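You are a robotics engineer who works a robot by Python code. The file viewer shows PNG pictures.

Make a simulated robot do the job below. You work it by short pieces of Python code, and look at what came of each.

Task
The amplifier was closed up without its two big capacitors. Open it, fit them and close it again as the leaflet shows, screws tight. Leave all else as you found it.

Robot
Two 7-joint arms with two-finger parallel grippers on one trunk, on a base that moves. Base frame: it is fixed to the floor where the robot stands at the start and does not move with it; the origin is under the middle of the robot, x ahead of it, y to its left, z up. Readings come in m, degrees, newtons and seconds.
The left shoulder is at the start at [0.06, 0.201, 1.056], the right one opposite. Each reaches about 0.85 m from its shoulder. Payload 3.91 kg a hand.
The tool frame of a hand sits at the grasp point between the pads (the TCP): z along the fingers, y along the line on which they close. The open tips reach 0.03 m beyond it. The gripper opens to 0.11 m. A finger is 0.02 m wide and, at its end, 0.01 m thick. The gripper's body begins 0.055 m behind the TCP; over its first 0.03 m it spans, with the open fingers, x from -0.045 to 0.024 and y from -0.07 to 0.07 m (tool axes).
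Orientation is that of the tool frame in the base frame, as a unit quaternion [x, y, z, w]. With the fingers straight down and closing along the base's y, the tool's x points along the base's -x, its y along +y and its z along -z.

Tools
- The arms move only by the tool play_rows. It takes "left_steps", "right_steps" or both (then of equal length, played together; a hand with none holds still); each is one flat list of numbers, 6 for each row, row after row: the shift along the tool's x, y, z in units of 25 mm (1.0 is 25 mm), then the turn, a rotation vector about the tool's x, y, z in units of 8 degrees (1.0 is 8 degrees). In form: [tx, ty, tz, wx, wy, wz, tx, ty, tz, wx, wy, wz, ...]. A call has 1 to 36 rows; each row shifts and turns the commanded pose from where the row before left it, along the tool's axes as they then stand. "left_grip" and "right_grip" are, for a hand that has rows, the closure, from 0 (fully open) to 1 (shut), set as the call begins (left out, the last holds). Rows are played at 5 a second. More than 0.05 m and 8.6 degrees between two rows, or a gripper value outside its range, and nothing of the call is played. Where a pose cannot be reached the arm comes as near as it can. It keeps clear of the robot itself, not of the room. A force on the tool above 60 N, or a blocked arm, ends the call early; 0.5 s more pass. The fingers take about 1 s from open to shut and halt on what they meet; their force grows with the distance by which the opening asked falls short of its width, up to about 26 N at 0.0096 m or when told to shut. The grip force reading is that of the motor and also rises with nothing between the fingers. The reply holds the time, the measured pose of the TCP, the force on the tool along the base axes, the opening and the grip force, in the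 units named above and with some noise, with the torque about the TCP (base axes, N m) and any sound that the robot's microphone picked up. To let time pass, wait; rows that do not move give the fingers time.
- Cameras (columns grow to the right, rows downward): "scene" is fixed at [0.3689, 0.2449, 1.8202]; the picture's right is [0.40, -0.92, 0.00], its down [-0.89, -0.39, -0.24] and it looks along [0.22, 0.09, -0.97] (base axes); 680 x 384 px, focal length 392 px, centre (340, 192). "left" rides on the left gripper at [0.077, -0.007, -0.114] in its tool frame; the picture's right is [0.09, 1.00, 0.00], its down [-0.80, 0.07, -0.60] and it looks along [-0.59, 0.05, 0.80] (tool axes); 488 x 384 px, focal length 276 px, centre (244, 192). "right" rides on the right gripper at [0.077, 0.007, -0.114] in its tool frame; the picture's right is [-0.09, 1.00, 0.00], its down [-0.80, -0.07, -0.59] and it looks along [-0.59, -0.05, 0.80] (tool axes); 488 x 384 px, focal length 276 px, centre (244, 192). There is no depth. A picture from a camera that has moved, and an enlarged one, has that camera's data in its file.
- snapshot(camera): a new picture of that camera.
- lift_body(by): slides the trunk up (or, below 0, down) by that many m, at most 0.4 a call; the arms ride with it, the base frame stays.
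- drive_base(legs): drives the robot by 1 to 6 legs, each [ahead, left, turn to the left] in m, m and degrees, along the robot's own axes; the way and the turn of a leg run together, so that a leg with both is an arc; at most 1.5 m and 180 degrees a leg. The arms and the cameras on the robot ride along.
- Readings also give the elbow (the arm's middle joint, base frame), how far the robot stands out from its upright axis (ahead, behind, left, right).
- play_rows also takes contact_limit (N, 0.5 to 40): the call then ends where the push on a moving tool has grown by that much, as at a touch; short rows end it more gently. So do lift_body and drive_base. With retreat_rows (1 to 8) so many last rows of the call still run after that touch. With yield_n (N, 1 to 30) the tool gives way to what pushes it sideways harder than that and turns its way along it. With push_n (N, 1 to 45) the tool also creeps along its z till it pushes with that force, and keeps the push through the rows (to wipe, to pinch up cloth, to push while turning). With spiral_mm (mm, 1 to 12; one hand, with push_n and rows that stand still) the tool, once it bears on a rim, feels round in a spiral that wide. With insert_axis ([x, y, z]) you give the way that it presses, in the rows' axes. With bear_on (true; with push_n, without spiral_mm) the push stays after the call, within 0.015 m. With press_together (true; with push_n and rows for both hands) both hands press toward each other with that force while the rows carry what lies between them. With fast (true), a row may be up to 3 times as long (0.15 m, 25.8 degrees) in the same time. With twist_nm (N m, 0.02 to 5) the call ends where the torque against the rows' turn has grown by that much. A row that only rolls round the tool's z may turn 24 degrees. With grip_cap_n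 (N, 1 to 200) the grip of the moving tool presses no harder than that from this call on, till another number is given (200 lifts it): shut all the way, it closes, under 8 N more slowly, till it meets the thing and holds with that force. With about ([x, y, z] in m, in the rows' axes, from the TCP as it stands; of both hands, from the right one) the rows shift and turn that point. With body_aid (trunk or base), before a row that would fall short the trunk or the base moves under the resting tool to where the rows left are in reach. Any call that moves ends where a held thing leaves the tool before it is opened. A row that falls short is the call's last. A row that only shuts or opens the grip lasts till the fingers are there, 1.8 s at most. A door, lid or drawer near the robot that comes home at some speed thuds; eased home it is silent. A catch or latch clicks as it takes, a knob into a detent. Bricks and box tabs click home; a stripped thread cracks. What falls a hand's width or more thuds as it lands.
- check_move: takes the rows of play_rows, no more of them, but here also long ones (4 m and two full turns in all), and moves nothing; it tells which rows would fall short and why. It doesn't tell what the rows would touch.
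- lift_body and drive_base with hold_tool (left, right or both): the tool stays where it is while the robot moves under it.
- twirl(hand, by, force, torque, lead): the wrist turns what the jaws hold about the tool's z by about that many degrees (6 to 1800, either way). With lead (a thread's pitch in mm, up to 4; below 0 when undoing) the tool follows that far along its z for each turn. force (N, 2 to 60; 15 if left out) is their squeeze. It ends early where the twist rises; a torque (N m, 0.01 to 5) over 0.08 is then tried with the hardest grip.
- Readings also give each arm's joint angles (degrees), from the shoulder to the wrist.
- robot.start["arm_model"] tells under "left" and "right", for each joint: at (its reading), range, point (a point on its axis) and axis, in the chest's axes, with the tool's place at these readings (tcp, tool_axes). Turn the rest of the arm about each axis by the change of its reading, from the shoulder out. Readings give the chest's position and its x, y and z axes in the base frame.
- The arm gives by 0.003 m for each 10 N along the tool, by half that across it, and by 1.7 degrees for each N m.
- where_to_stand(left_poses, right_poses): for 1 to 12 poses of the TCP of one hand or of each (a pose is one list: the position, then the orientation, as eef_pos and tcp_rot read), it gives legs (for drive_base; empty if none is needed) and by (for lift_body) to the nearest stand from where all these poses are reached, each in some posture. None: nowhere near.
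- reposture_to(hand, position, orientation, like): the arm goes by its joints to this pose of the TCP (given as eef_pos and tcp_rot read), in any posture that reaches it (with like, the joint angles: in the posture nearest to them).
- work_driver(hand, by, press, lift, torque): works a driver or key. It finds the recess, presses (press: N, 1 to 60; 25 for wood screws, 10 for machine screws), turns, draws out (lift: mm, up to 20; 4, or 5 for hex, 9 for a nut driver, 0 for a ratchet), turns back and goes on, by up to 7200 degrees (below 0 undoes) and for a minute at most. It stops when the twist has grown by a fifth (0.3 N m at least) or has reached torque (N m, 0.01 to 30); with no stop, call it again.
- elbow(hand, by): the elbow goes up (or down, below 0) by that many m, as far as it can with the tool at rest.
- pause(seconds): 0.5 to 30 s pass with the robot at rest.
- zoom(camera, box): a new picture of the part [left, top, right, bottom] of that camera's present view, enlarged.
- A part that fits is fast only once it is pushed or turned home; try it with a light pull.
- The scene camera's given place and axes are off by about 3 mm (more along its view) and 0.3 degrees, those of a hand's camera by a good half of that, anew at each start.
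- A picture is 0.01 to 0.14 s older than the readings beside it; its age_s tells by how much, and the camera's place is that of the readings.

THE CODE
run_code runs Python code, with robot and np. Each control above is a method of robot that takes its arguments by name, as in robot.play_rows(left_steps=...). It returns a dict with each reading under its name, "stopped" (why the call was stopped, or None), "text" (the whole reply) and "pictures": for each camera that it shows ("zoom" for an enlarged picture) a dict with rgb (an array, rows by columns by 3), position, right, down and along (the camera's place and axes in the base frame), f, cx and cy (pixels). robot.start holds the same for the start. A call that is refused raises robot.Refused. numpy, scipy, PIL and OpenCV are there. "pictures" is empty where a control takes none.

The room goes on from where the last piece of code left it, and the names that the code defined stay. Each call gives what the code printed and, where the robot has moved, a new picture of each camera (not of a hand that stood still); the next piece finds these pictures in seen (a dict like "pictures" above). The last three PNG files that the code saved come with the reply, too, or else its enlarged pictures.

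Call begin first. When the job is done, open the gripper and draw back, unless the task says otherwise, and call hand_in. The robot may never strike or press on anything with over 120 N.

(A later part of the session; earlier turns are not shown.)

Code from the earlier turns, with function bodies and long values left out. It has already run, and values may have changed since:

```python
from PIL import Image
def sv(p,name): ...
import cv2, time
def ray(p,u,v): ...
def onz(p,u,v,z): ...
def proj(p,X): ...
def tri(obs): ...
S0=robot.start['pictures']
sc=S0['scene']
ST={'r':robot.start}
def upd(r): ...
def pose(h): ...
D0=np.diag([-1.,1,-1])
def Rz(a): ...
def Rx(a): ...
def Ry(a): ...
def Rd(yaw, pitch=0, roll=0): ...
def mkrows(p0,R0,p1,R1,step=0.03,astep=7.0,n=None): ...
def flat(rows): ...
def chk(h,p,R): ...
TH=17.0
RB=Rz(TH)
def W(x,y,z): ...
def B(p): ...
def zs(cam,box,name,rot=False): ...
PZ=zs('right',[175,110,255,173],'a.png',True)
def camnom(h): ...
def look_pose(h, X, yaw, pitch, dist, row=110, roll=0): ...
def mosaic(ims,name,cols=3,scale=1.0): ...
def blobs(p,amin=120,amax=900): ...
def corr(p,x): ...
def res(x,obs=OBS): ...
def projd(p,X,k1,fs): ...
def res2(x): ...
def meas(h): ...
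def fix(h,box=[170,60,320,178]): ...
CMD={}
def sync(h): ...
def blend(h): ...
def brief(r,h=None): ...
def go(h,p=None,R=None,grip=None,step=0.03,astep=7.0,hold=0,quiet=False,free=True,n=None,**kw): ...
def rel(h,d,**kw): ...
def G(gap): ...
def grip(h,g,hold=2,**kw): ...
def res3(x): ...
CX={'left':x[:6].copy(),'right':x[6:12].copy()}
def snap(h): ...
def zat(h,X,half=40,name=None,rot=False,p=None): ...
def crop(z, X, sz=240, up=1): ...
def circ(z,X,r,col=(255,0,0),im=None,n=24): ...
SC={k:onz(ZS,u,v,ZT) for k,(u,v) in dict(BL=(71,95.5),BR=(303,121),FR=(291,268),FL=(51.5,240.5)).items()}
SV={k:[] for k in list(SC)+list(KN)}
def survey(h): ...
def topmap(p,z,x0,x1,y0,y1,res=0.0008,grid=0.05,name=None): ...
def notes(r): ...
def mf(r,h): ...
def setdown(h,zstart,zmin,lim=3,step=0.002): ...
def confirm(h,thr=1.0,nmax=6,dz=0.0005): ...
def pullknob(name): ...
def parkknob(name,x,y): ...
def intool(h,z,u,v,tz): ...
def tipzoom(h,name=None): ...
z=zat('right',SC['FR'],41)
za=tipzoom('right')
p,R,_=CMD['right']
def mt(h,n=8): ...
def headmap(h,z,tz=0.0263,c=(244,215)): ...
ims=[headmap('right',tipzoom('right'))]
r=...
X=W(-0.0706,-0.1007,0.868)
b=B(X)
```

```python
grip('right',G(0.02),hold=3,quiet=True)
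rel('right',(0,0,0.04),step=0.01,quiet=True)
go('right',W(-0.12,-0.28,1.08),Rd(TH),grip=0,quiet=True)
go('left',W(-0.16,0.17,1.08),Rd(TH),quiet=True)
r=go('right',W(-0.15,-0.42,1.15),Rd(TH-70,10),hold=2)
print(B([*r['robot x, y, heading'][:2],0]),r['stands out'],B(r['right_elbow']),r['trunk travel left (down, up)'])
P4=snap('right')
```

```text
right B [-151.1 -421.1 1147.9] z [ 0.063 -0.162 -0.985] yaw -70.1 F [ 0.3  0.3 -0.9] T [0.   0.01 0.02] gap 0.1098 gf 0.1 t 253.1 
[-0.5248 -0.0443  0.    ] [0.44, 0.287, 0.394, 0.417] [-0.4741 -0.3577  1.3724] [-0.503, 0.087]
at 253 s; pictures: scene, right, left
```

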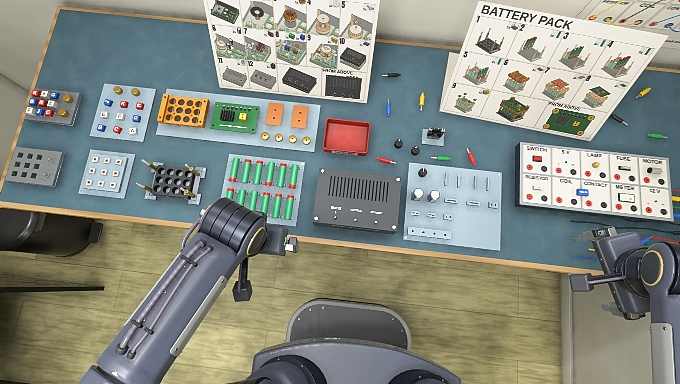

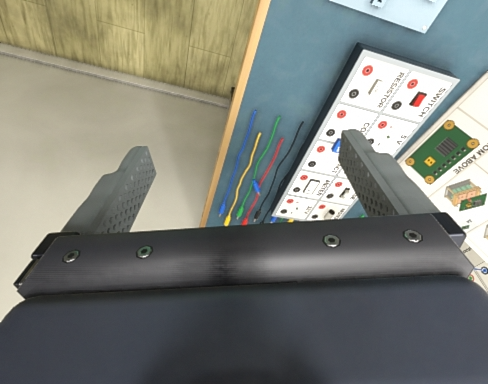

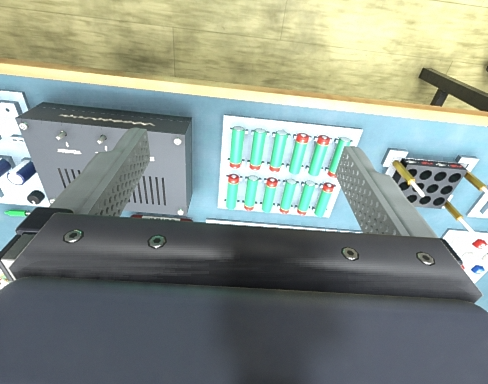

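```python
print('wall foot',B(onz(P4,5,46,0)),B(onz(P4,228,99,0)))
print('wall foot scene',B(onz(sc,560,280,0)),B(onz(sc,561,370,0)))
print('table corner',B(onz(P4,201,222,0.80)))
q=S0['right']; print('foot',[B(onz(q,u,v,0.03)) for u,v in [(108,123),(113,131),(15,205),(100,150)]])
q=S0['left']; print('foot',[B(onz(q,u,v,0.03)) for u,v in [(22,110),(27,117),(465,12),(465,22)]])
print('base front',B(onz(sc,350,300,0.3)),B(onz(sc,350,300,0.2)),B(onz(sc,287,335,0.25)),B(onz(sc,410,345,0.25)))
print('chest front',B(onz(sc,340,338,1.1)),B(onz(sc,340,338,1.0)))
r=go('right',W(-0.10,-0.55,1.25),Rd(TH-40,38),hold=2)
P5=snap('right'); X=W(0.38,-0.94,0.81); Z5=zat('right',X,45,'a.png')
sv(PZ,'b.png')
```

```text
wall foot [-1.0127 -0.977   0.    ] [-0.064  -0.9773  0.    ]
wall foot scene [-0.0781 -0.9677  0.    ] [-0.4592 -0.964   0.    ]
table corner [-0.1315 -0.9186  0.8   ]
foot [array([-0.0556, -0.8913,  0.03  ]), array([-0.0165, -0.895 ,  0.03  ]), array([ 0.1351, -1.6578,  0.03  ]), array([ 0.0387, -1.0121,  0.03  ])]
foot [array([-0.0636, -0.8964,  0.03  ]), array([-0.0316, -0.8961,  0.03  ]), array([-0.0487,  0.8779,  0.03  ]), array([-0.0161,  0.8857,  0.03  ])]
base front [-0.2619 -0.0218  0.3   ] [-0.2648 -0.0246  0.2   ] [-0.417   0.2007  0.25  ] [-0.401  -0.2651  0.25  ]
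chest front [-0.3043  0.0112  1.1   ] [-0.3162  0.0098  1.    ]
right B [-102.  -550.6 1247. ] z [ 0.478 -0.395 -0.784] yaw -39.7 F [0.2 0.2 0. ] T [-0.02  0.03 -0.04] gap 0.1098 gf 0.0 t 254.9
at 255 s; pictures: scene, right, a.png, b.png
```

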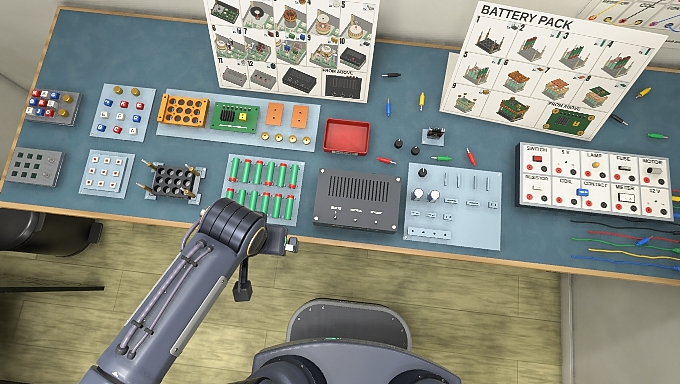

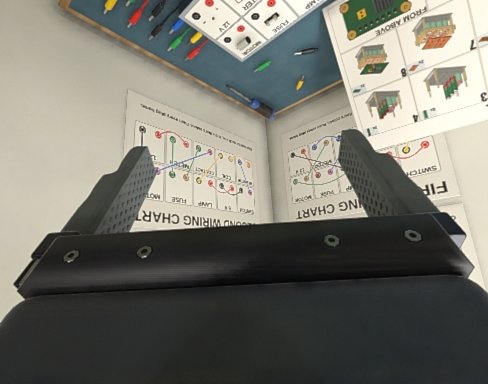

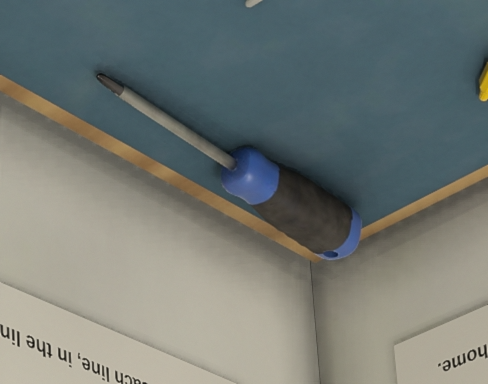

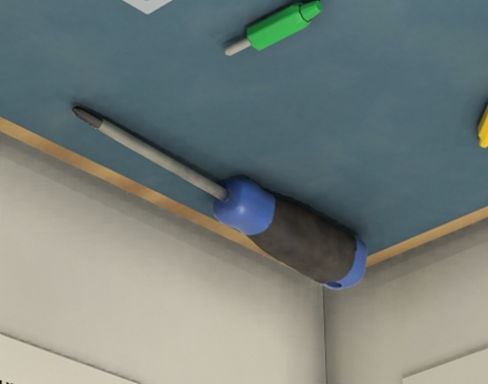

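```python
PZc=corr(PZ,CX['right'])
print('tip',B(tri([(Z5,97,76),(PZc,73,109)])[0]),B(onz(Z5,97,76,0.816)))
print('neck',B(tri([(Z5,235,165),(PZc,227,196)])[0]),B(onz(Z5,235,165,0.816)))
print('rear',B(onz(Z5,345,238,0.816)))
print('edge',B(onz(Z5,0,92,0.80)),B(onz(Z5,200,200,0.80)),B(onz(Z5,312,262,0.80)),B(onz(Z5,487,177,0.80)))
print('leaflet corners',B(onz(sc,590,140,0.8)),B(onz(sc,439,110,0.8)))
P_L=[ (sc,666,36),(P5,360,137)]
print(tri(P_L),B(tri(P_L)[0]))
```

```text
tip [ 0.2559 -0.9285  0.8018] [ 0.2424 -0.9148  0.816 ]
neck [ 0.3587 -0.9279  0.8085] [ 0.3498 -0.9205  0.816 ]
rear [ 0.4555 -0.9275  0.816 ]
edge [ 0.2289 -0.973   0.8   ] [ 0.3791 -0.9737  0.8   ] [ 0.4843 -0.9754  0.8   ] [ 0.4884 -0.8466  0.8   ]
leaflet corners [ 0.2509 -0.6237  0.8   ] [ 0.2948 -0.2035  0.8   ]
(array([ 1.1919, -0.2235,  1.0109]), [array([-4.4,  1.5]), array([-2. ,  3.1])]) [ 0.4315 -0.6678  1.0109]
at 255 s; pictures: none, as the robot has not moved
```

```python
r=go('right',W(-0.16,-0.20,1.10),Rd(TH,10))
print(r['stands out'],B(r['right_elbow']))
def basepose():
    x,y,hd=ST['r']['robot x, y, heading']; return B([x,y,0])[:2],hd-TH
def driveto(x,y,hd=None,**kw):
    p,h=basepose(); d=Rz(-h)[:2,:2]@(np.array([x,y])-p)
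    legs=[[float(d[0]),float(d[1]),0.0]]
    if hd is not None and abs(hd-h)>0.3: legs.append([0,0,float(hd-h)])
    r=upd(robot.drive_base(legs=legs,**kw)); sync('left'); sync('right')
    print('base',basepose(),r['stands out'],r['stopped']); notes(r); return r
r=driveto(-0.50,-0.53,15)
print(B(r['right_elbow']))
```

```text
right B [-160.3 -198.4 1101.1] z [ 0.168  0.003 -0.986] yaw -0.0 F [ 0.3 -0.3  0.5] T [-0.   -0.04 -0.01] gap 0.1098 gf 0.0 t 258.0 
[0.409, 0.287, 0.394, 0.387] [-0.4567 -0.3559  1.3754]
base (array([-0.4945, -0.5199]), 16.0) [0.409, 0.287, 0.394, 0.388] None
[-0.3451 -0.8056  1.3762]
at 262 s; pictures: scene, right, left
```

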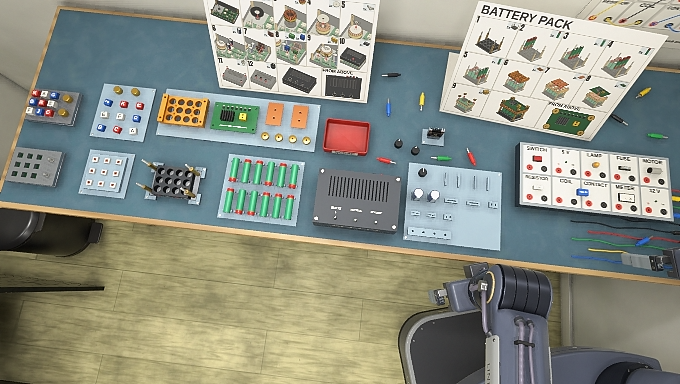

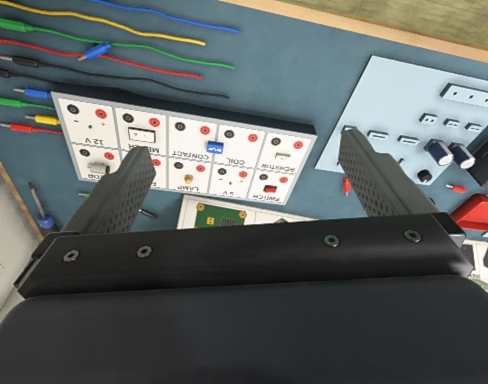

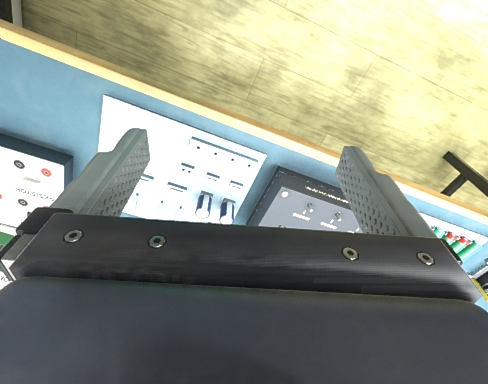

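```python
r=go('left',W(-0.22,-0.18,1.02),Rd(TH-110,22),hold=2)
P6=snap('left'); Image.fromarray(np.asarray(P6['rgb']).astype(np.uint8)).rotate(180).resize((976,768)).save('a.png')
r=go('right',W(0.12,-0.82,1.05),Rd(TH-5,25),hold=2); print(B(r['right_elbow']),r['stands out'])
P7=snap('right'); Z7=zat('right',W(0.36,-0.93,0.81),75,'b.png')
```

```text
left B [-219.6 -179.4 1020.6] z [-0.125 -0.355 -0.926] yaw -109.7 F [-0.4 -0.6  0.2] T [ 0.    0.01 -0.02] gap 0.1101 gf 0.0 t 266.7 
right B [ 118.  -820.9 1051.3] z [ 0.424 -0.038 -0.905] yaw -4.8 F [ 0.1  0.2 -0.5] T [ 0.01 -0.03 -0.02] gap 0.1098 gf 0.0 t 270.0 
[-0.2574 -0.7956  1.3569] [0.548, 0.287, 0.421, 0.526]
at 270 s; pictures: scene, right, left, a.png, b.png
```

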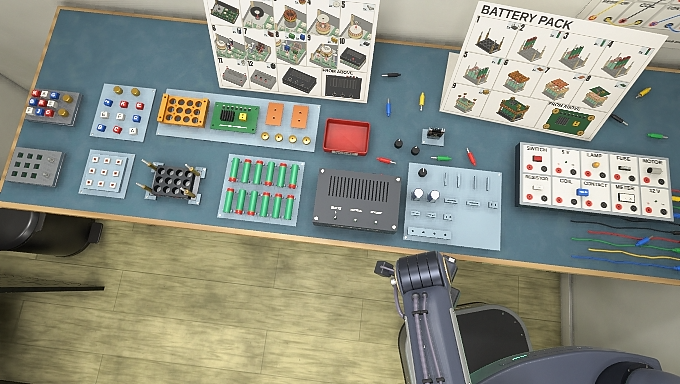

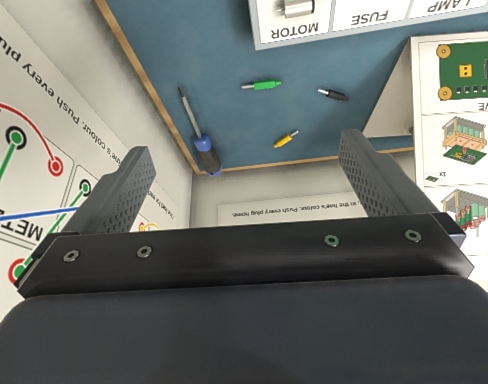

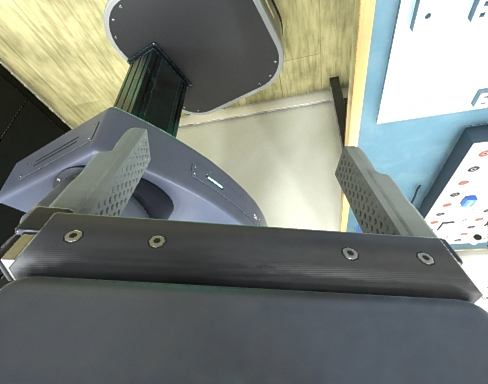

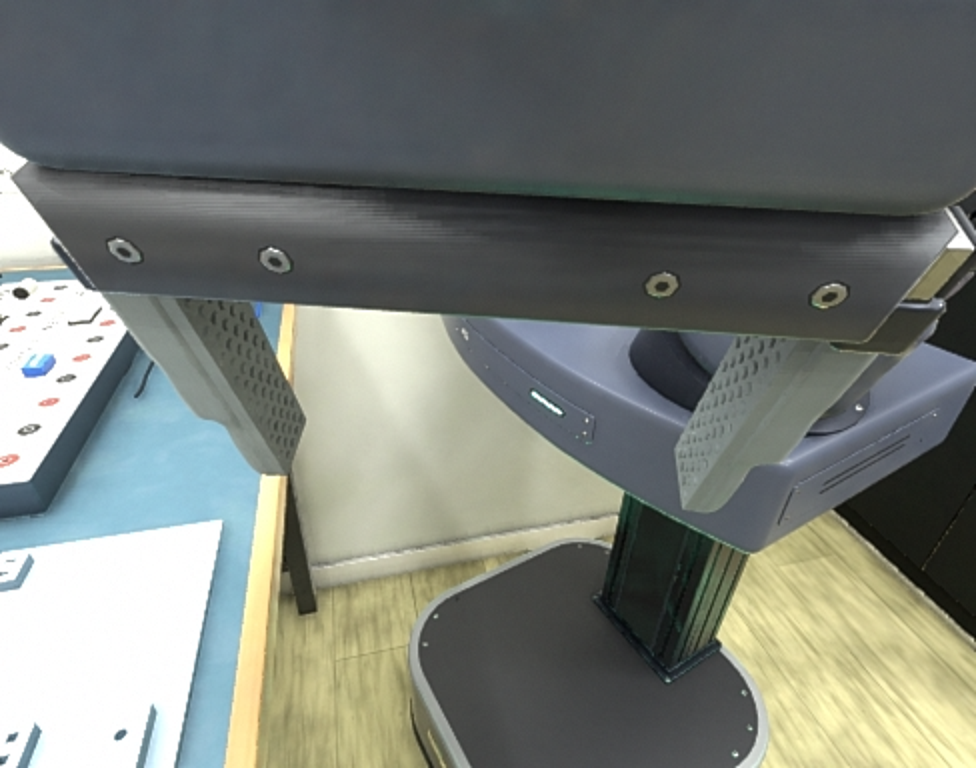

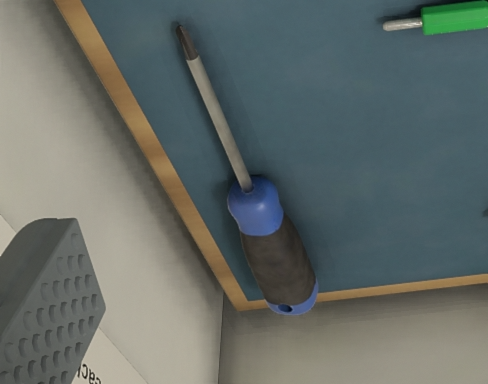

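```python
for nm,a,b in [('tip',(97,76),(180,24)),('band',(120,91),(193,58)),('neck',(235,165),(248,191)),('hole',(331,254),(286,309))]:
    X,e=tri([(Z5,*a),(Z7,*b)]); print(nm,B(X)*1000,e)
def vline(obs):
    A=[];b=[]
    for p,u,v in obs:
        o,d=ray(p,u,v); n=np.array([-d[1],d[0]]); n/=np.linalg.norm(n); A.append(n); b.append(n@o[:2])
    return B([*np.linalg.lstsq(np.array(A),np.array(b),rcond=None)[0],0])
print('room corner',vline([(Z5,311,265),(Z5,318,380),(Z7,223,300),(Z7,221,380)]))
print('table corner',B(onz(Z7,238,310,0.80)),B(onz(Z7,53,0,0.80)))
topmap(Z7,0.814,0.22,0.50,-1.0,-0.82,res=0.0004,grid=0.02,name='a.png');
topmap(P7,0.803,0.15,0.50,-1.0,-0.6,res=0.0006,grid=0.05,name='b.png');
```

```text
tip [ 250.8533 -923.4948  806.9597] [array([0., 0.]), array([-0., -0.])]
band [ 268.3445 -924.4569  807.3326] [array([1. , 1.1]), array([-0.6, -1.7])]
neck [ 357.8029 -926.8732  809.9729] [array([0.6, 1. ]), array([-0.2, -1.2])]
hole [ 441.4336 -928.457   832.3048] [array([0.3, 0.8]), array([-0. , -0.8])]
room corner [ 0.4997 -0.9892  0.    ]
table corner [ 0.486  -0.9741  0.8   ] [ 0.2343 -0.9736  0.8   ]
at 270 s; pictures: a.png, b.png
```

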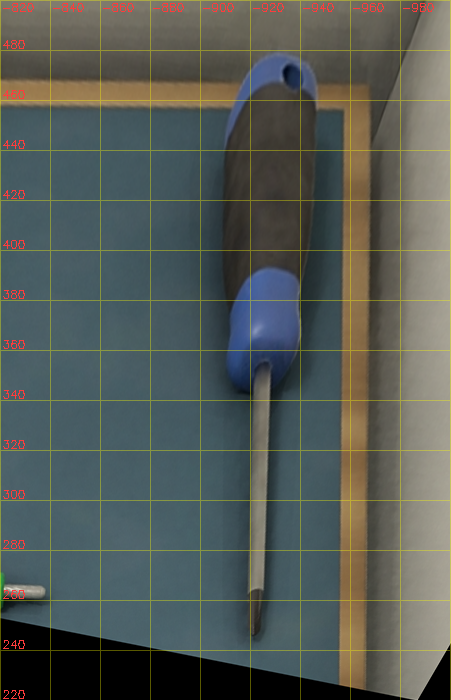

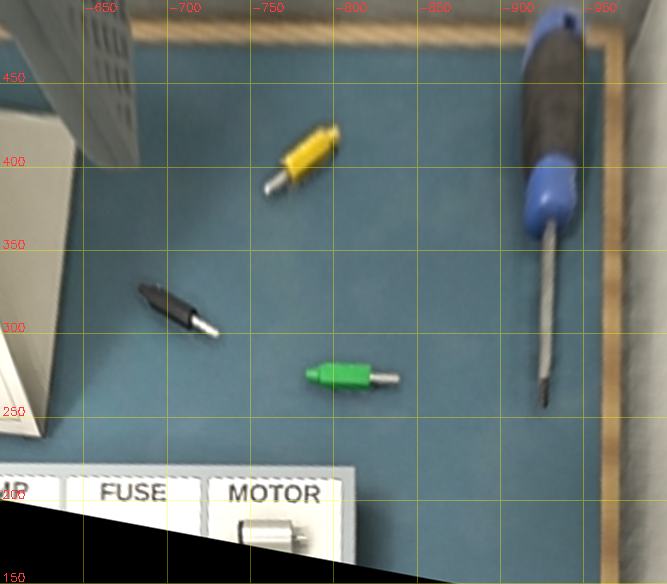

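```python
go('left',W(-0.2,-0.22,1.08),Rd(TH+10,0),quiet=True)
r=driveto(-0.40,-0.545)
print(B(r['right_elbow']))
DRV0=dict(tip=W(0.251,-0.9235,0.807),neck=W(0.358,-0.927,0.812),rear=W(0.452,-0.929,0.817))
RP=Rz(TH-1.6)@Rx(-9)@Ry(-25)@D0
AP=W(0.369,-0.9272,0.8128)
def pick_tcp(e): return AP-RP[:,2]*(0.03-e)
print(B(pick_tcp(0.005)))
chk('right',pick_tcp(0.005),RP);
```

```text
base (array([-0.3985, -0.5458]), 15.899999999999999) [0.548, 0.287, 0.392, 0.526] None
[-0.1657 -0.8207  1.3593]
[ 0.3585 -0.9234  0.8352]
every row is in reach
at 276 s; pictures: scene, right, left
```

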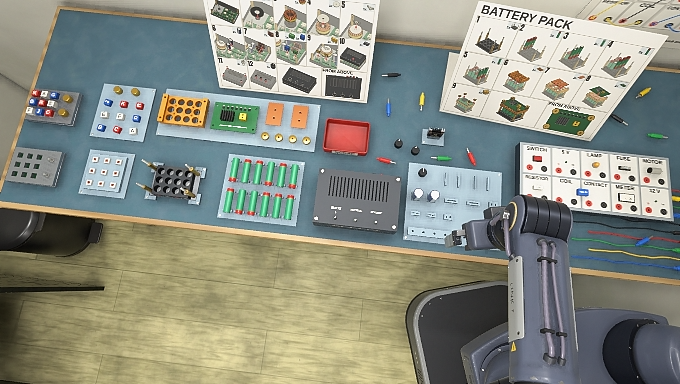

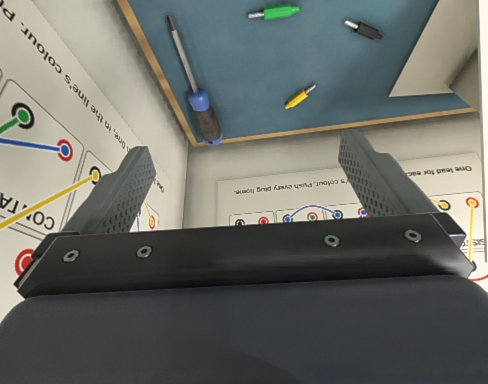

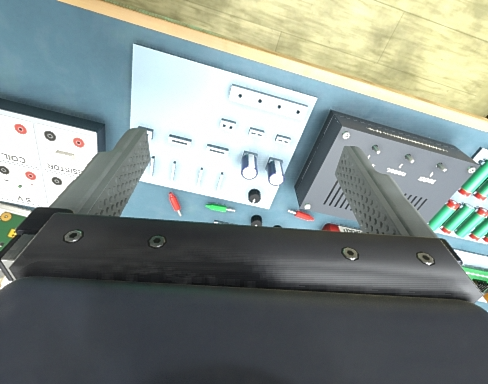

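```python
pre=pick_tcp(-0.08)
r=go('right',pre+RB@np.array([0,0.04,0.03]),RP,grip=G(0.044),hold=2); print(B(r['right_elbow']))
r=go('right',pre,RP,step=0.005,contact_limit=6,hold=2); print(B(r['right_elbow']))
Z8=zat('right',AP,75)
im=np.asarray(Z8['rgb']).astype(np.uint8).copy()
for X in list(DRV0.values())+[AP]:
    c=proj(Z8,X); cv2.circle(im,(int(c[0]),int(c[1])),3,(255,0,0),-1)
Image.fromarray(im).resize((976,768)).save('a.png')
```

```text
right B [ 323.7 -870.8  940.2] z [ 0.413 -0.15  -0.898] yaw -1.4 F [0.4 0.2 0.7] T [-0.04 -0.01  0.02] gap 0.0444 gf 0.1 t 278.0 
[-0.0366 -0.8012  1.2717]
right B [ 323.7 -909.8  911.2] z [ 0.423 -0.158 -0.892] yaw -1.6 F [-0.   0.5 -0.9] T [-0.03  0.02 -0.04] gap 0.0444 gf 0.0 t 280.7 
[-0.0295 -0.8233  1.2531]
at 281 s; pictures: scene, right, a.png
```

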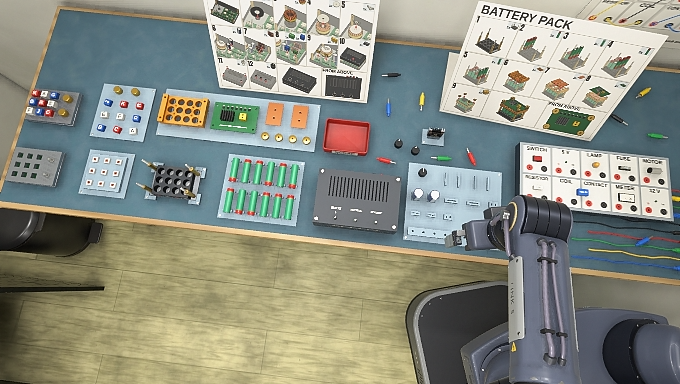

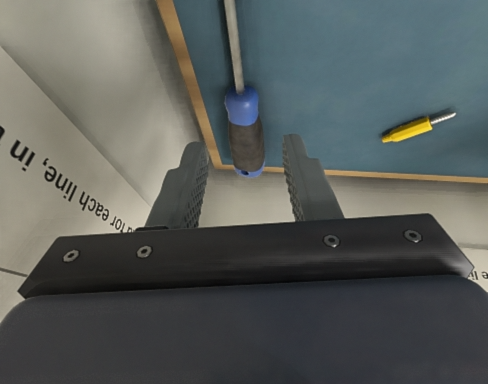

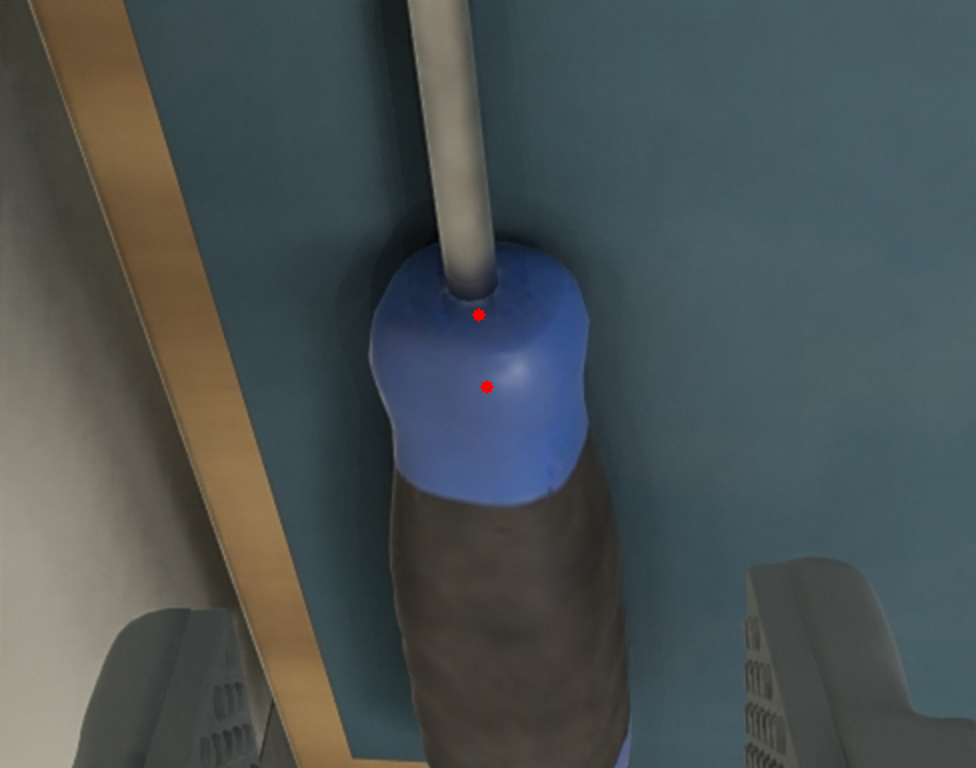

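```python
go('right',pre+RB@np.array([0,0.06,0.04]),RP,quiet=True)
r=go('right',W(0.30,-0.80,1.0),Rd(TH+50,25),hold=2); print(B(r['right_elbow']),r['stands out'])
ims=[np.rot90(snap('right')['rgb'],2)]
for yaw,pitch in [(40,35),(95,35),(140,30)]:
    r=go('left',W(-0.22,-0.10,1.22),Rd(TH+yaw,pitch),hold=1)
    ims.append(np.rot90(snap('left')['rgb'],2))
mosaic([i[150:] for i in ims],'a.png',2,1.4)
```

```text
right B [ 299.2 -800.   999.9] z [ 0.274  0.327 -0.904] yaw 49.9 F [ 0.3  0.7 -0.2] T [ 0.01 -0.02 -0.03] gap 0.0444 gf 0.0 t 283.8 
[-0.0611 -0.8643  1.2661] [0.638, 0.287, 0.392, 0.545]
left B [-219.8 -101.6 1219.8] z [ 0.442  0.369 -0.818] yaw 40.2 F [ 0.8 -0.  -0.7] T [0.01 0.04 0.02] gap 0.1101 gf 0.1 t 286.0 
left B [-220.   -99.3 1219.8] z [-0.054  0.573 -0.818] yaw 95.1 F [-0.   0.2 -0.2] T [-0.02  0.01 -0.02] gap 0.1101 gf 0.1 t 287.9 
left B [-219.   -99.3 1220.5] z [-0.384  0.321 -0.866] yaw 139.9 F [-0.5  0.9  0.3] T [-0.02  0.02  0.02] gap 0.1101 gf 0.1 t 289.7
at 290 s; pictures: scene, right, left, a.png
```

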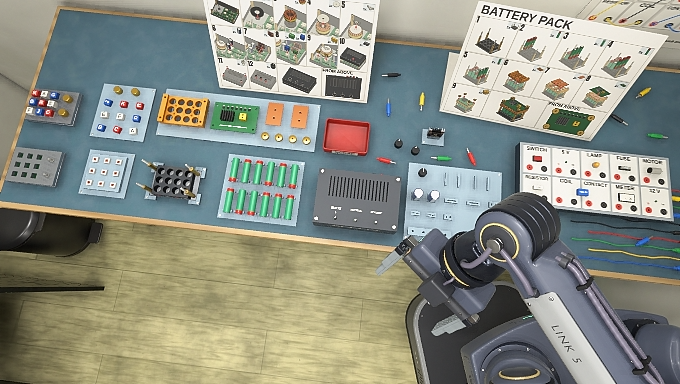

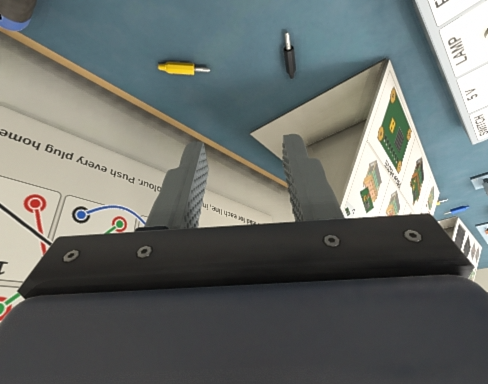

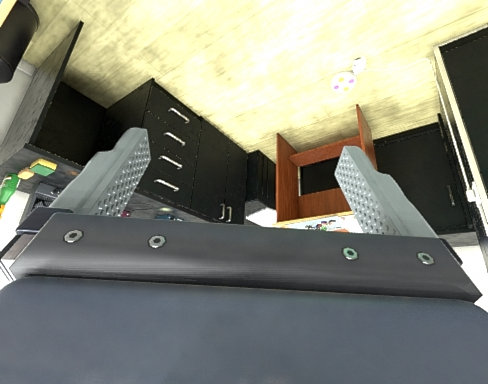

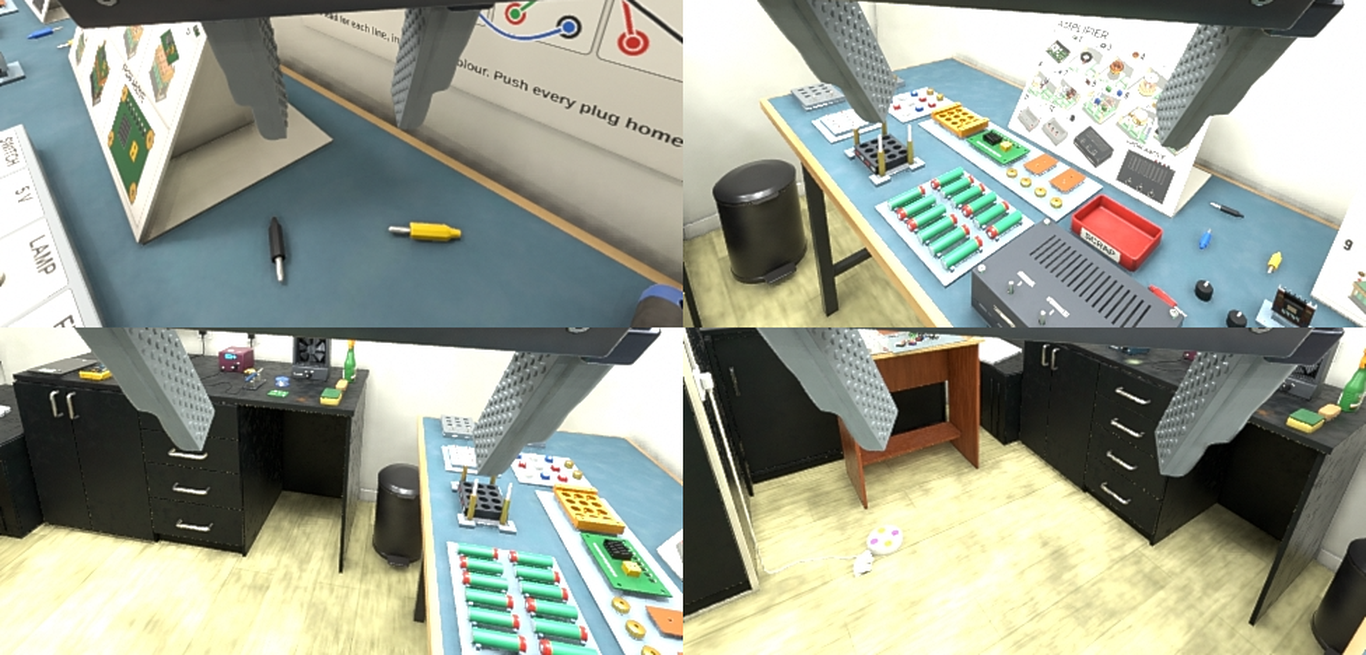

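```python
go('right',W(0.20,-0.80,1.02),Rd(TH,20),quiet=True)
r=go('left',W(-0.25,-0.02,1.38),Rd(TH+112,45),hold=1)
Q1=snap('left'); Image.fromarray(np.rot90(Q1['rgb'],2)[150:].astype(np.uint8)).resize((1220,585)).save('a.png')
r=go('left',W(-0.3,-0.02,1.38),Rd(TH+155,45),hold=1)
Q2=snap('left'); Image.fromarray(np.rot90(Q2['rgb'],2)[150:].astype(np.uint8)).resize((1220,585)).save('b.png')
```

```text
left B [-251.7  -19.7 1381.5] z [-0.268  0.654 -0.708] yaw 112.1 F [ 0.2 -0.4  0.5] T [ 0.01 -0.02  0.  ] gap 0.1101 gf 0.0 t 293.6 
left B [-300.3  -19.  1382.4] z [-0.643  0.293 -0.707] yaw 155.3 F [-0.6 -0.2  0.7] T [-0.01  0.    0.01] gap 0.1101 gf 0.0 t 295.5
at 296 s; pictures: scene, right, left, a.png, b.png
```

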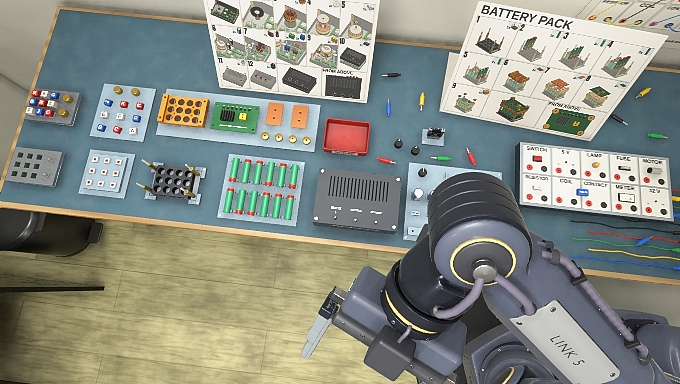

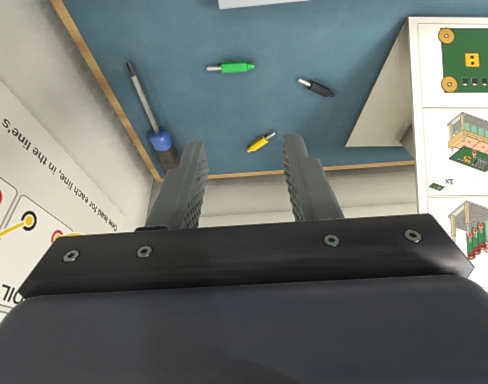

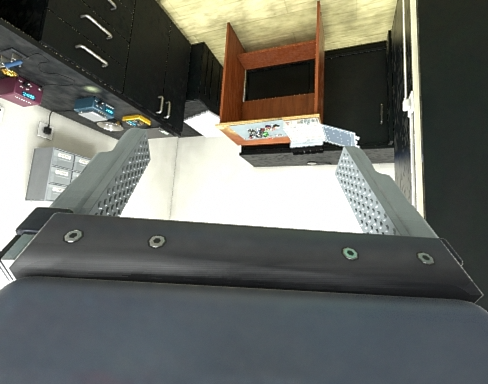

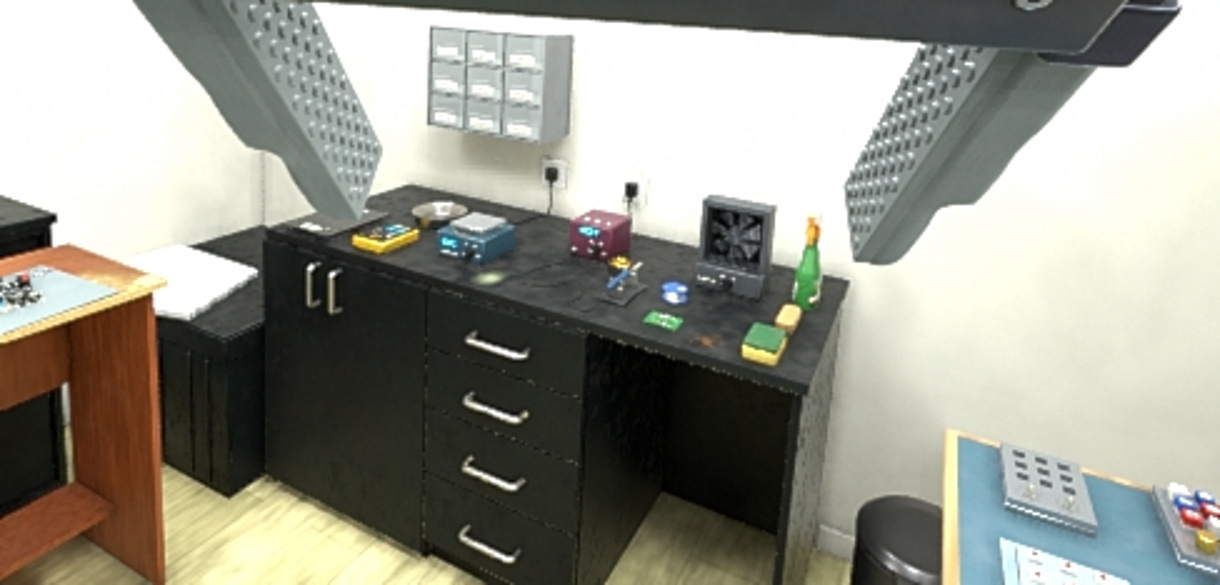

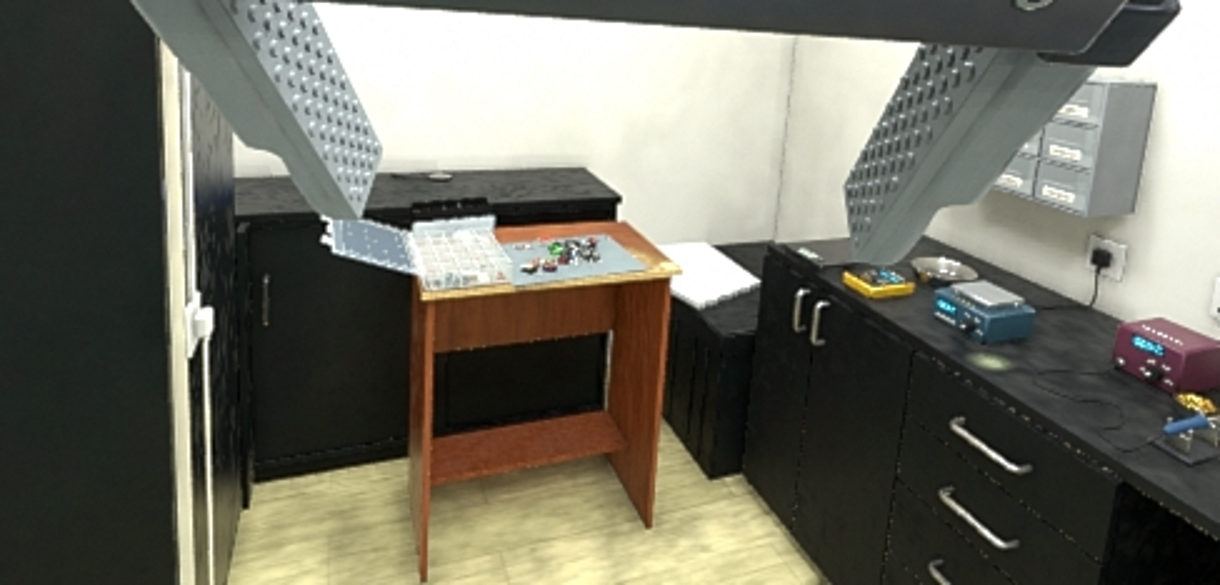

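```python
go('left',W(-0.22,-0.10,1.2),Rd(TH+80,15),quiet=True)
go('left',W(-0.10,-0.10,1.0),Rd(TH+0,0),quiet=True)
r=go('left',W(-0.0707,-0.1005,0.93),Rd(TH),grip=G(0.02),hold=3); print(r['left_joint angles'])
go('left',W(-0.0707,-0.1005,0.903),step=0.01,hold=3)
z=tipzoom('left','a.png')
```

```text
left B [ -71.5 -101.7  931.7] z [-0.006  0.003 -1.   ] yaw -0.1 F [-1.  -0.6  0.9] T [-0.03  0.02 -0.01] gap 0.0201 gf 0.0 t 303.1 
[42.0, 28.6, 36.0, 102.4, -43.9, 58.7, -0.8]
left B [-71.1 -99.2 902.2] z [-0.004  0.003 -1.   ] yaw -0.1 F [-0.2 -0.3  0.9] T [ 0.   -0.02 -0.01] gap 0.0201 gf 0.1 t 304.4
at 304 s; pictures: scene, left, a.png
```

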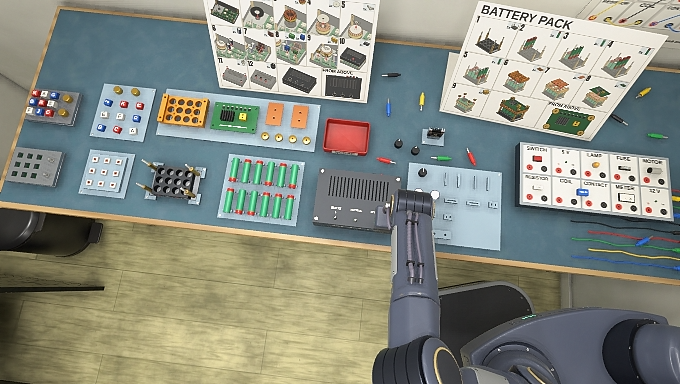

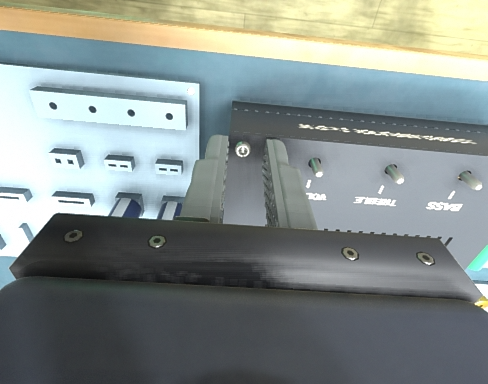

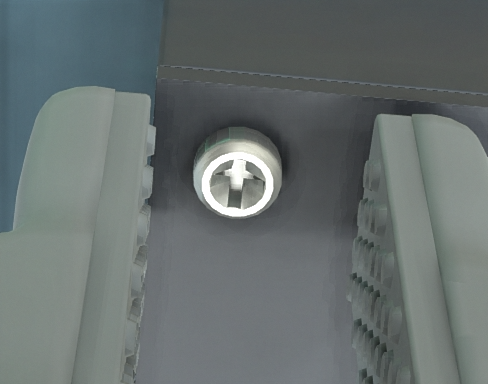

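```python
e=intool('left',z,237.5,184,0.9025-0.8687); print(e*1000)
t,R=CMD['left'][:2]
go('left',t+R@np.array([e[0],e[1],0]),hold=2,free=False)
r=setdown('left',0.900,0.890,step=0.001)
z0=tipzoom('left')
rel('left',(0,0,0.0002),hold=1,free=False,quiet=True)
r=upd(robot.twirl(hand='left',by=-45,force=60,torque=0.6,lead=-0.8)); brief(r,'left'); notes(r); sync('left')
z1=tipzoom('left')
def wm(z,X,zz=0.8685,h=0.009):
    b=B(X); return topmap(z,zz,b[0]-h,b[0]+h,b[1]-h,b[1]+h,res=0.00006,grid=0)[:300,:300]
mosaic([z0,z1],'a.png',2); mosaic([wm(q,W(-0.0707,-0.1005,0)) for q in (z0,z1)],'b.png',2)
```

```text
[-1.9691 -1.1209 33.8   ]
left B [-68.  -99.3 903.1] z [-0.006  0.003 -1.   ] yaw -0.1 F [ 0.2  0.  -0.3] T [-0.01 -0.03  0.02] gap 0.0201 gf 0.1 t 305.1 
left B [-67.8 -99.7 895.6] z [-0.004  0.003 -1.   ] yaw -0.1 F [0.2 0.2 0.9] T [ 0.02  0.03 -0.02] gap 0.0201 gf 0.1 t 307.8 STOP stopped in row 8 (left hand): the force on the tool changed by as much as was asked; the commanded pose now lies on the row's line, as far along as the tool got
left B [ -66.7 -101.2  895.5] z [-0.006  0.007 -1.   ] yaw 45.3 F [-0.1  0.9 -0.5] T [0.02 0.02 0.02] gap 0.0151 gf 0.1 t 313.5 
   | fingers rolled: -45.0
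   | strokes: 1
at 314 s; pictures: scene, left, a.png, b.png
```

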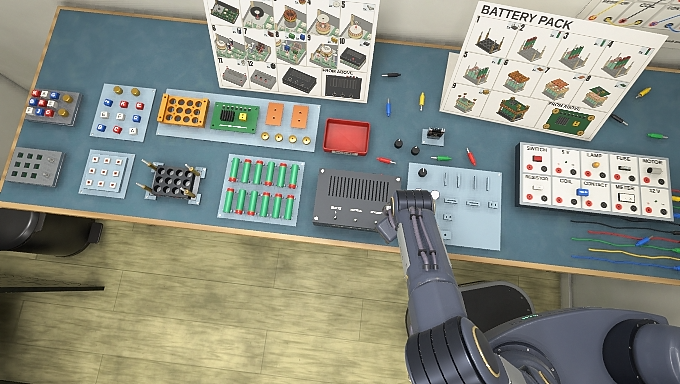

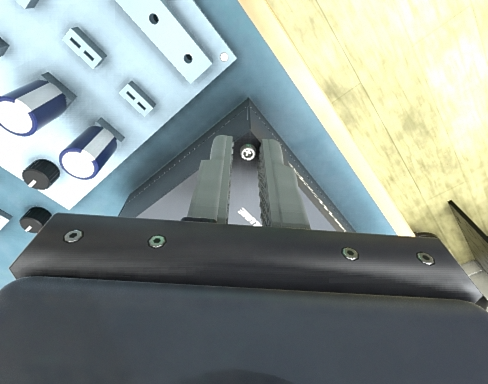

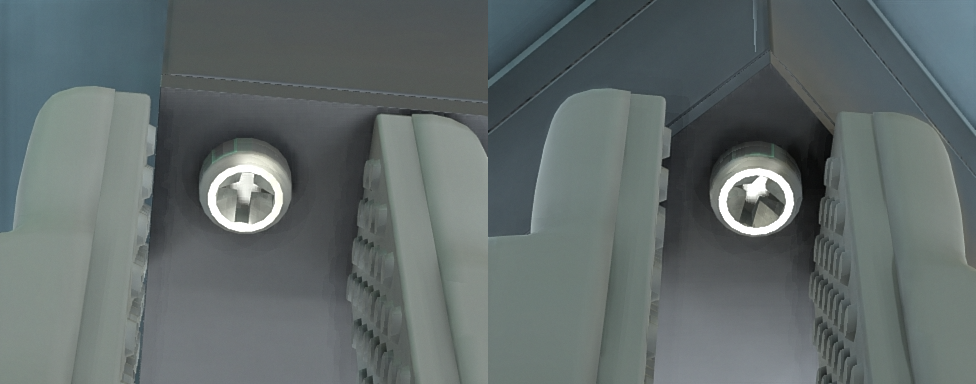

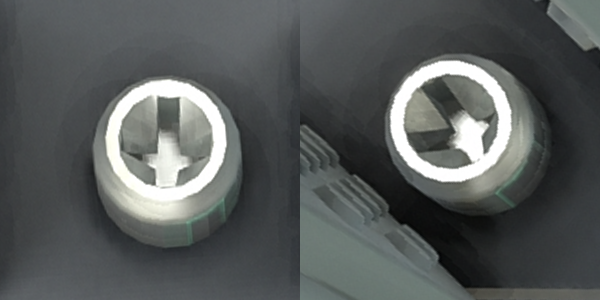

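```python
r=upd(robot.twirl(hand='left',by=90,force=60,torque=0.3,lead=0.8)); brief(r,'left'); notes(r); sync('left')
z2=tipzoom('left')
mosaic([wm(q,W(-0.0685,-0.1005,0)) for q in (z0,z1,z2)],'b.png',3)
```

```text
left B [ -69.3 -100.   895.6] z [ 0.  0. -1.] yaw -44.9 F [-0.6  0.1  0.5] T [0.04 0.01 0.01] gap 0.0158 gf 0.0 t 320.5 
   | fingers rolled: 90.0
   | strokes: 2
at 321 s; pictures: scene, left, b.png
```

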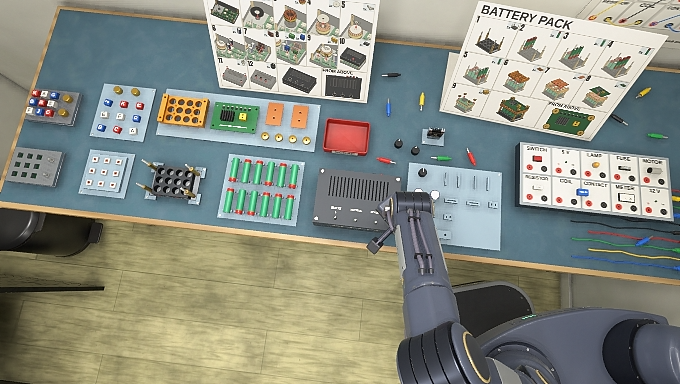

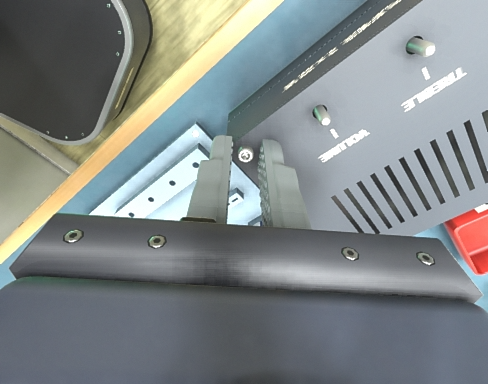

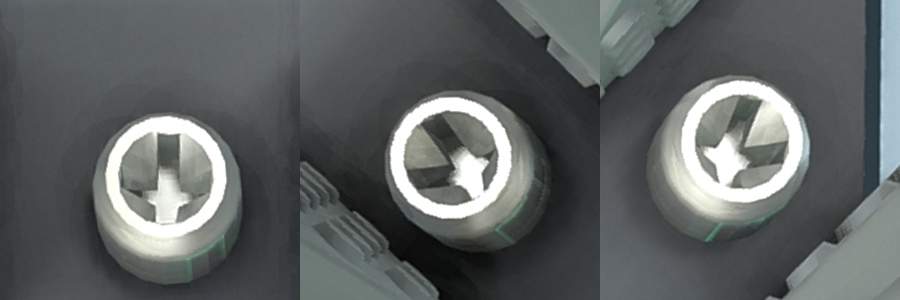

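```python
rel('left',(0,0,0.04),step=0.01,quiet=True)
go('left',W(-0.12,-0.20,1.08),Rd(TH+15),grip=0,quiet=True)
r=go('right',W(0.0,-0.68,1.08),Rd(TH+15,0),grip=0); print(B(r['right_elbow']))
r=upd(robot.drive_base(legs=[[-0.06,0.10,0]])); sync('left');sync('right'); print(basepose())
r=driveto(-0.48,-0.06,0)
brief(r)
```

```text
right B [  -1.3 -679.3 1079.5] z [-0.004 -0.004 -1.   ] yaw 15.0 F [ 0.6 -0.6 -1. ] T [-0.01  0.02 -0.01] gap 0.1094 gf 0.0 t 327.1 
[-0.256  -0.8328  1.3748]
(array([-0.4869, -0.4639]), 15.5)
base (array([-0.4859, -0.0573]), 0.5) [0.409, 0.287, 0.387, 0.385] None
left B [-122.9  202.7 1079.3] z [ 0.001  0.004 -1.   ] yaw -0.8 F [ 0.1 -0.1  0. ] T [ 0.01  0.02 -0.02] gap 0.1102 gf 0.1 t 332.2 
right B [-134.1 -292.5 1080.3] z [ 0.  0. -1.] yaw -0.2 F [ 0.   0.1 -0.5] T [-0.01 -0.02  0.02] gap 0.1094 gf 0.0 t 332.2
at 332 s; pictures: scene, right, left
```

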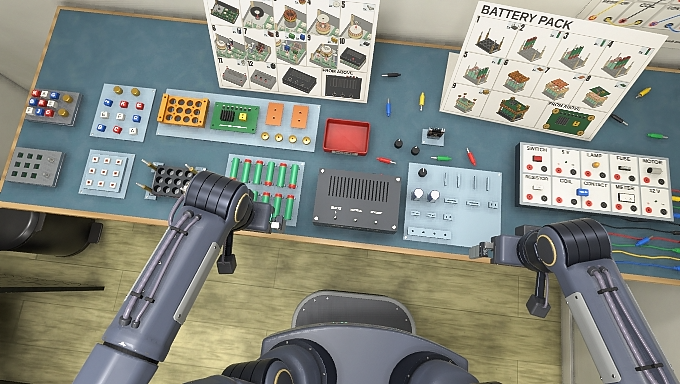

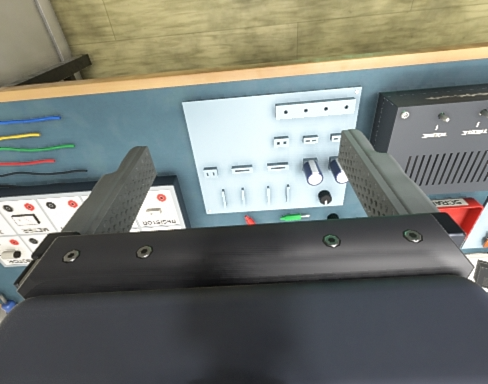

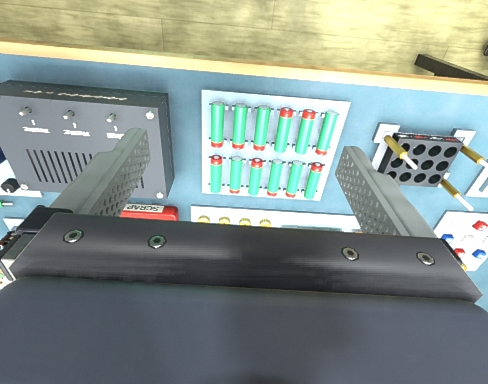

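```python
def rect_tool(h,z,tz,half=0.009,res=0.00006,c=(0,0)):
    t,R=pose(h); xs=np.arange(-half,half,res)
    X,Y=np.meshgrid(xs+c[0],xs+c[1],indexing='ij'); P=t+np.stack([X,Y,np.full_like(X,tz)],-1)@R.T
    d=P-np.array(z['position']); a=d@np.array(z['along'])
    u=z['cx']+z['f']*(d@np.array(z['right']))/a-0.5; v=z['cy']+z['f']*(d@np.array(z['down']))/a-0.5
    return cv2.remap(np.asarray(z['rgb']).astype(np.uint8),u.astype(np.float32),v.astype(np.float32),cv2.INTER_CUBIC),xs
def findring(h,z,tz,half=0.009,res=0.00006):
    im,xs=rect_tool(h,z,tz,half,res); g=cv2.cvtColor(im,cv2.COLOR_RGB2GRAY).astype(np.float32)
    n=int(0.0045/res); yy,xx=np.mgrid[-n:n+1,-n:n+1]; rr=np.hypot(xx,yy)*res
    a=((rr>0.00285)&(rr<0.00345)).astype(np.float32); b=(((rr>0.0022)&(rr<0.0027))|((rr>0.0037)&(rr<0.0042))).astype(np.float32)
    sc_=cv2.filter2D(g,-1,a/a.sum()-b/b.sum()); i,j=np.unravel_index(sc_.argmax(),sc_.shape)
    im=im.copy(); cv2.circle(im,(int(j),int(i)),int(0.0035/res),(255,0,0),1); cv2.drawMarker(im,(len(xs)//2,len(xs)//2),(0,255,255),0,12,1)
    return np.array([xs[i],xs[j]]),sc_.max(),im
ZC=0.8953   # TCP height with tips on the lid
HH=0.0037
SC['FR']=W(-0.0703,-0.1005,0.869)
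go('right',W(-0.0703,-0.1005,0.95),Rd(TH),grip=G(0.02),hold=3,quiet=True)
go('right',W(-0.0703,-0.1005,0.91),hold=2,quiet=True)
go('right',W(-0.0703,-0.1005,0.900),hold=2)
r=setdown('right',0.899,0.890,step=0.001); zc=pose('right')[0][2]
rel('right',(0,0,0.002),hold=2,free=False)
ims=[];p=CMD['right'][0].copy()
for a in [0,45,90,0,-45,-90,0]:
    r=go('right',p,Rd(TH+a),hold=2,free=False,quiet=True); z=tipzoom('right'); e,sco,im=findring('right',z,0.03-HH+0.002); ims.append(im)
    t,R=pose('right'); print(a,e*1000,round(float(sco)),B(t)*1000,B(t+R@np.array([e[0],e[1],0.0283]))*1000)
mosaic(ims,'a.png',4)
```

```text
right B [ -71.9 -100.6  899.2] z [ 0.002 -0.    -1.   ] yaw -0.3 F [ 0.3  0.1 -0.4] T [-0.02  0.01 -0.02] gap 0.02 gf 0.1 t 336.7 
right B [-70.4 -99.7 895.2] z [ 0.002 -0.    -1.   ] yaw -0.3 F [ 0.1 -0.7 -0.5] T [-0.05 -0.02  0.01] gap 0.02 gf 0.1 t 339.1 STOP stopped in row 7 (right hand): the force on the tool changed by as much as was asked; the commanded pose now lies on the row's line, as far along as the tool got
right B [ -70.5 -101.   895.8] z [ 0.002 -0.    -1.   ] yaw -0.3 F [ 0.4 -0.   0.2] T [-0.01 -0.02  0.  ] gap 0.02 gf 0.1 t 339.8 
0 [2.22 0.36] 131 [ -69.511  -100.4669  897.5   ] [ -71.6758 -100.1204  869.1956]
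45 [-0.12  0.36] 140 [ -69.5694 -100.6581  897.5   ] [ -69.8358 -100.4014  869.1999]
90 [ 1.32 -0.96] 61 [ -70.0397 -100.8281  897.1   ] [ -69.1611 -102.2089  868.8003]
0 [0.9  0.42] 130 [ -69.5481 -100.2464  897.6   ] [-70.577  -99.922  869.3031]
-45 [1.08 1.02] 131 [ -69.5402 -100.5625  897.1   ] [-69.6792 -99.0192 868.8034]
-90 [2.46 0.3 ] 70 [ -69.7394 -100.1879  898.    ] [-69.6093 -97.7834 869.6939]
0 [-0.06  0.9 ] 122 [ -69.6572 -100.945   897.1   ] [ -69.713  -100.0283  868.8005]
at 355 s; pictures: scene, right, a.png
```

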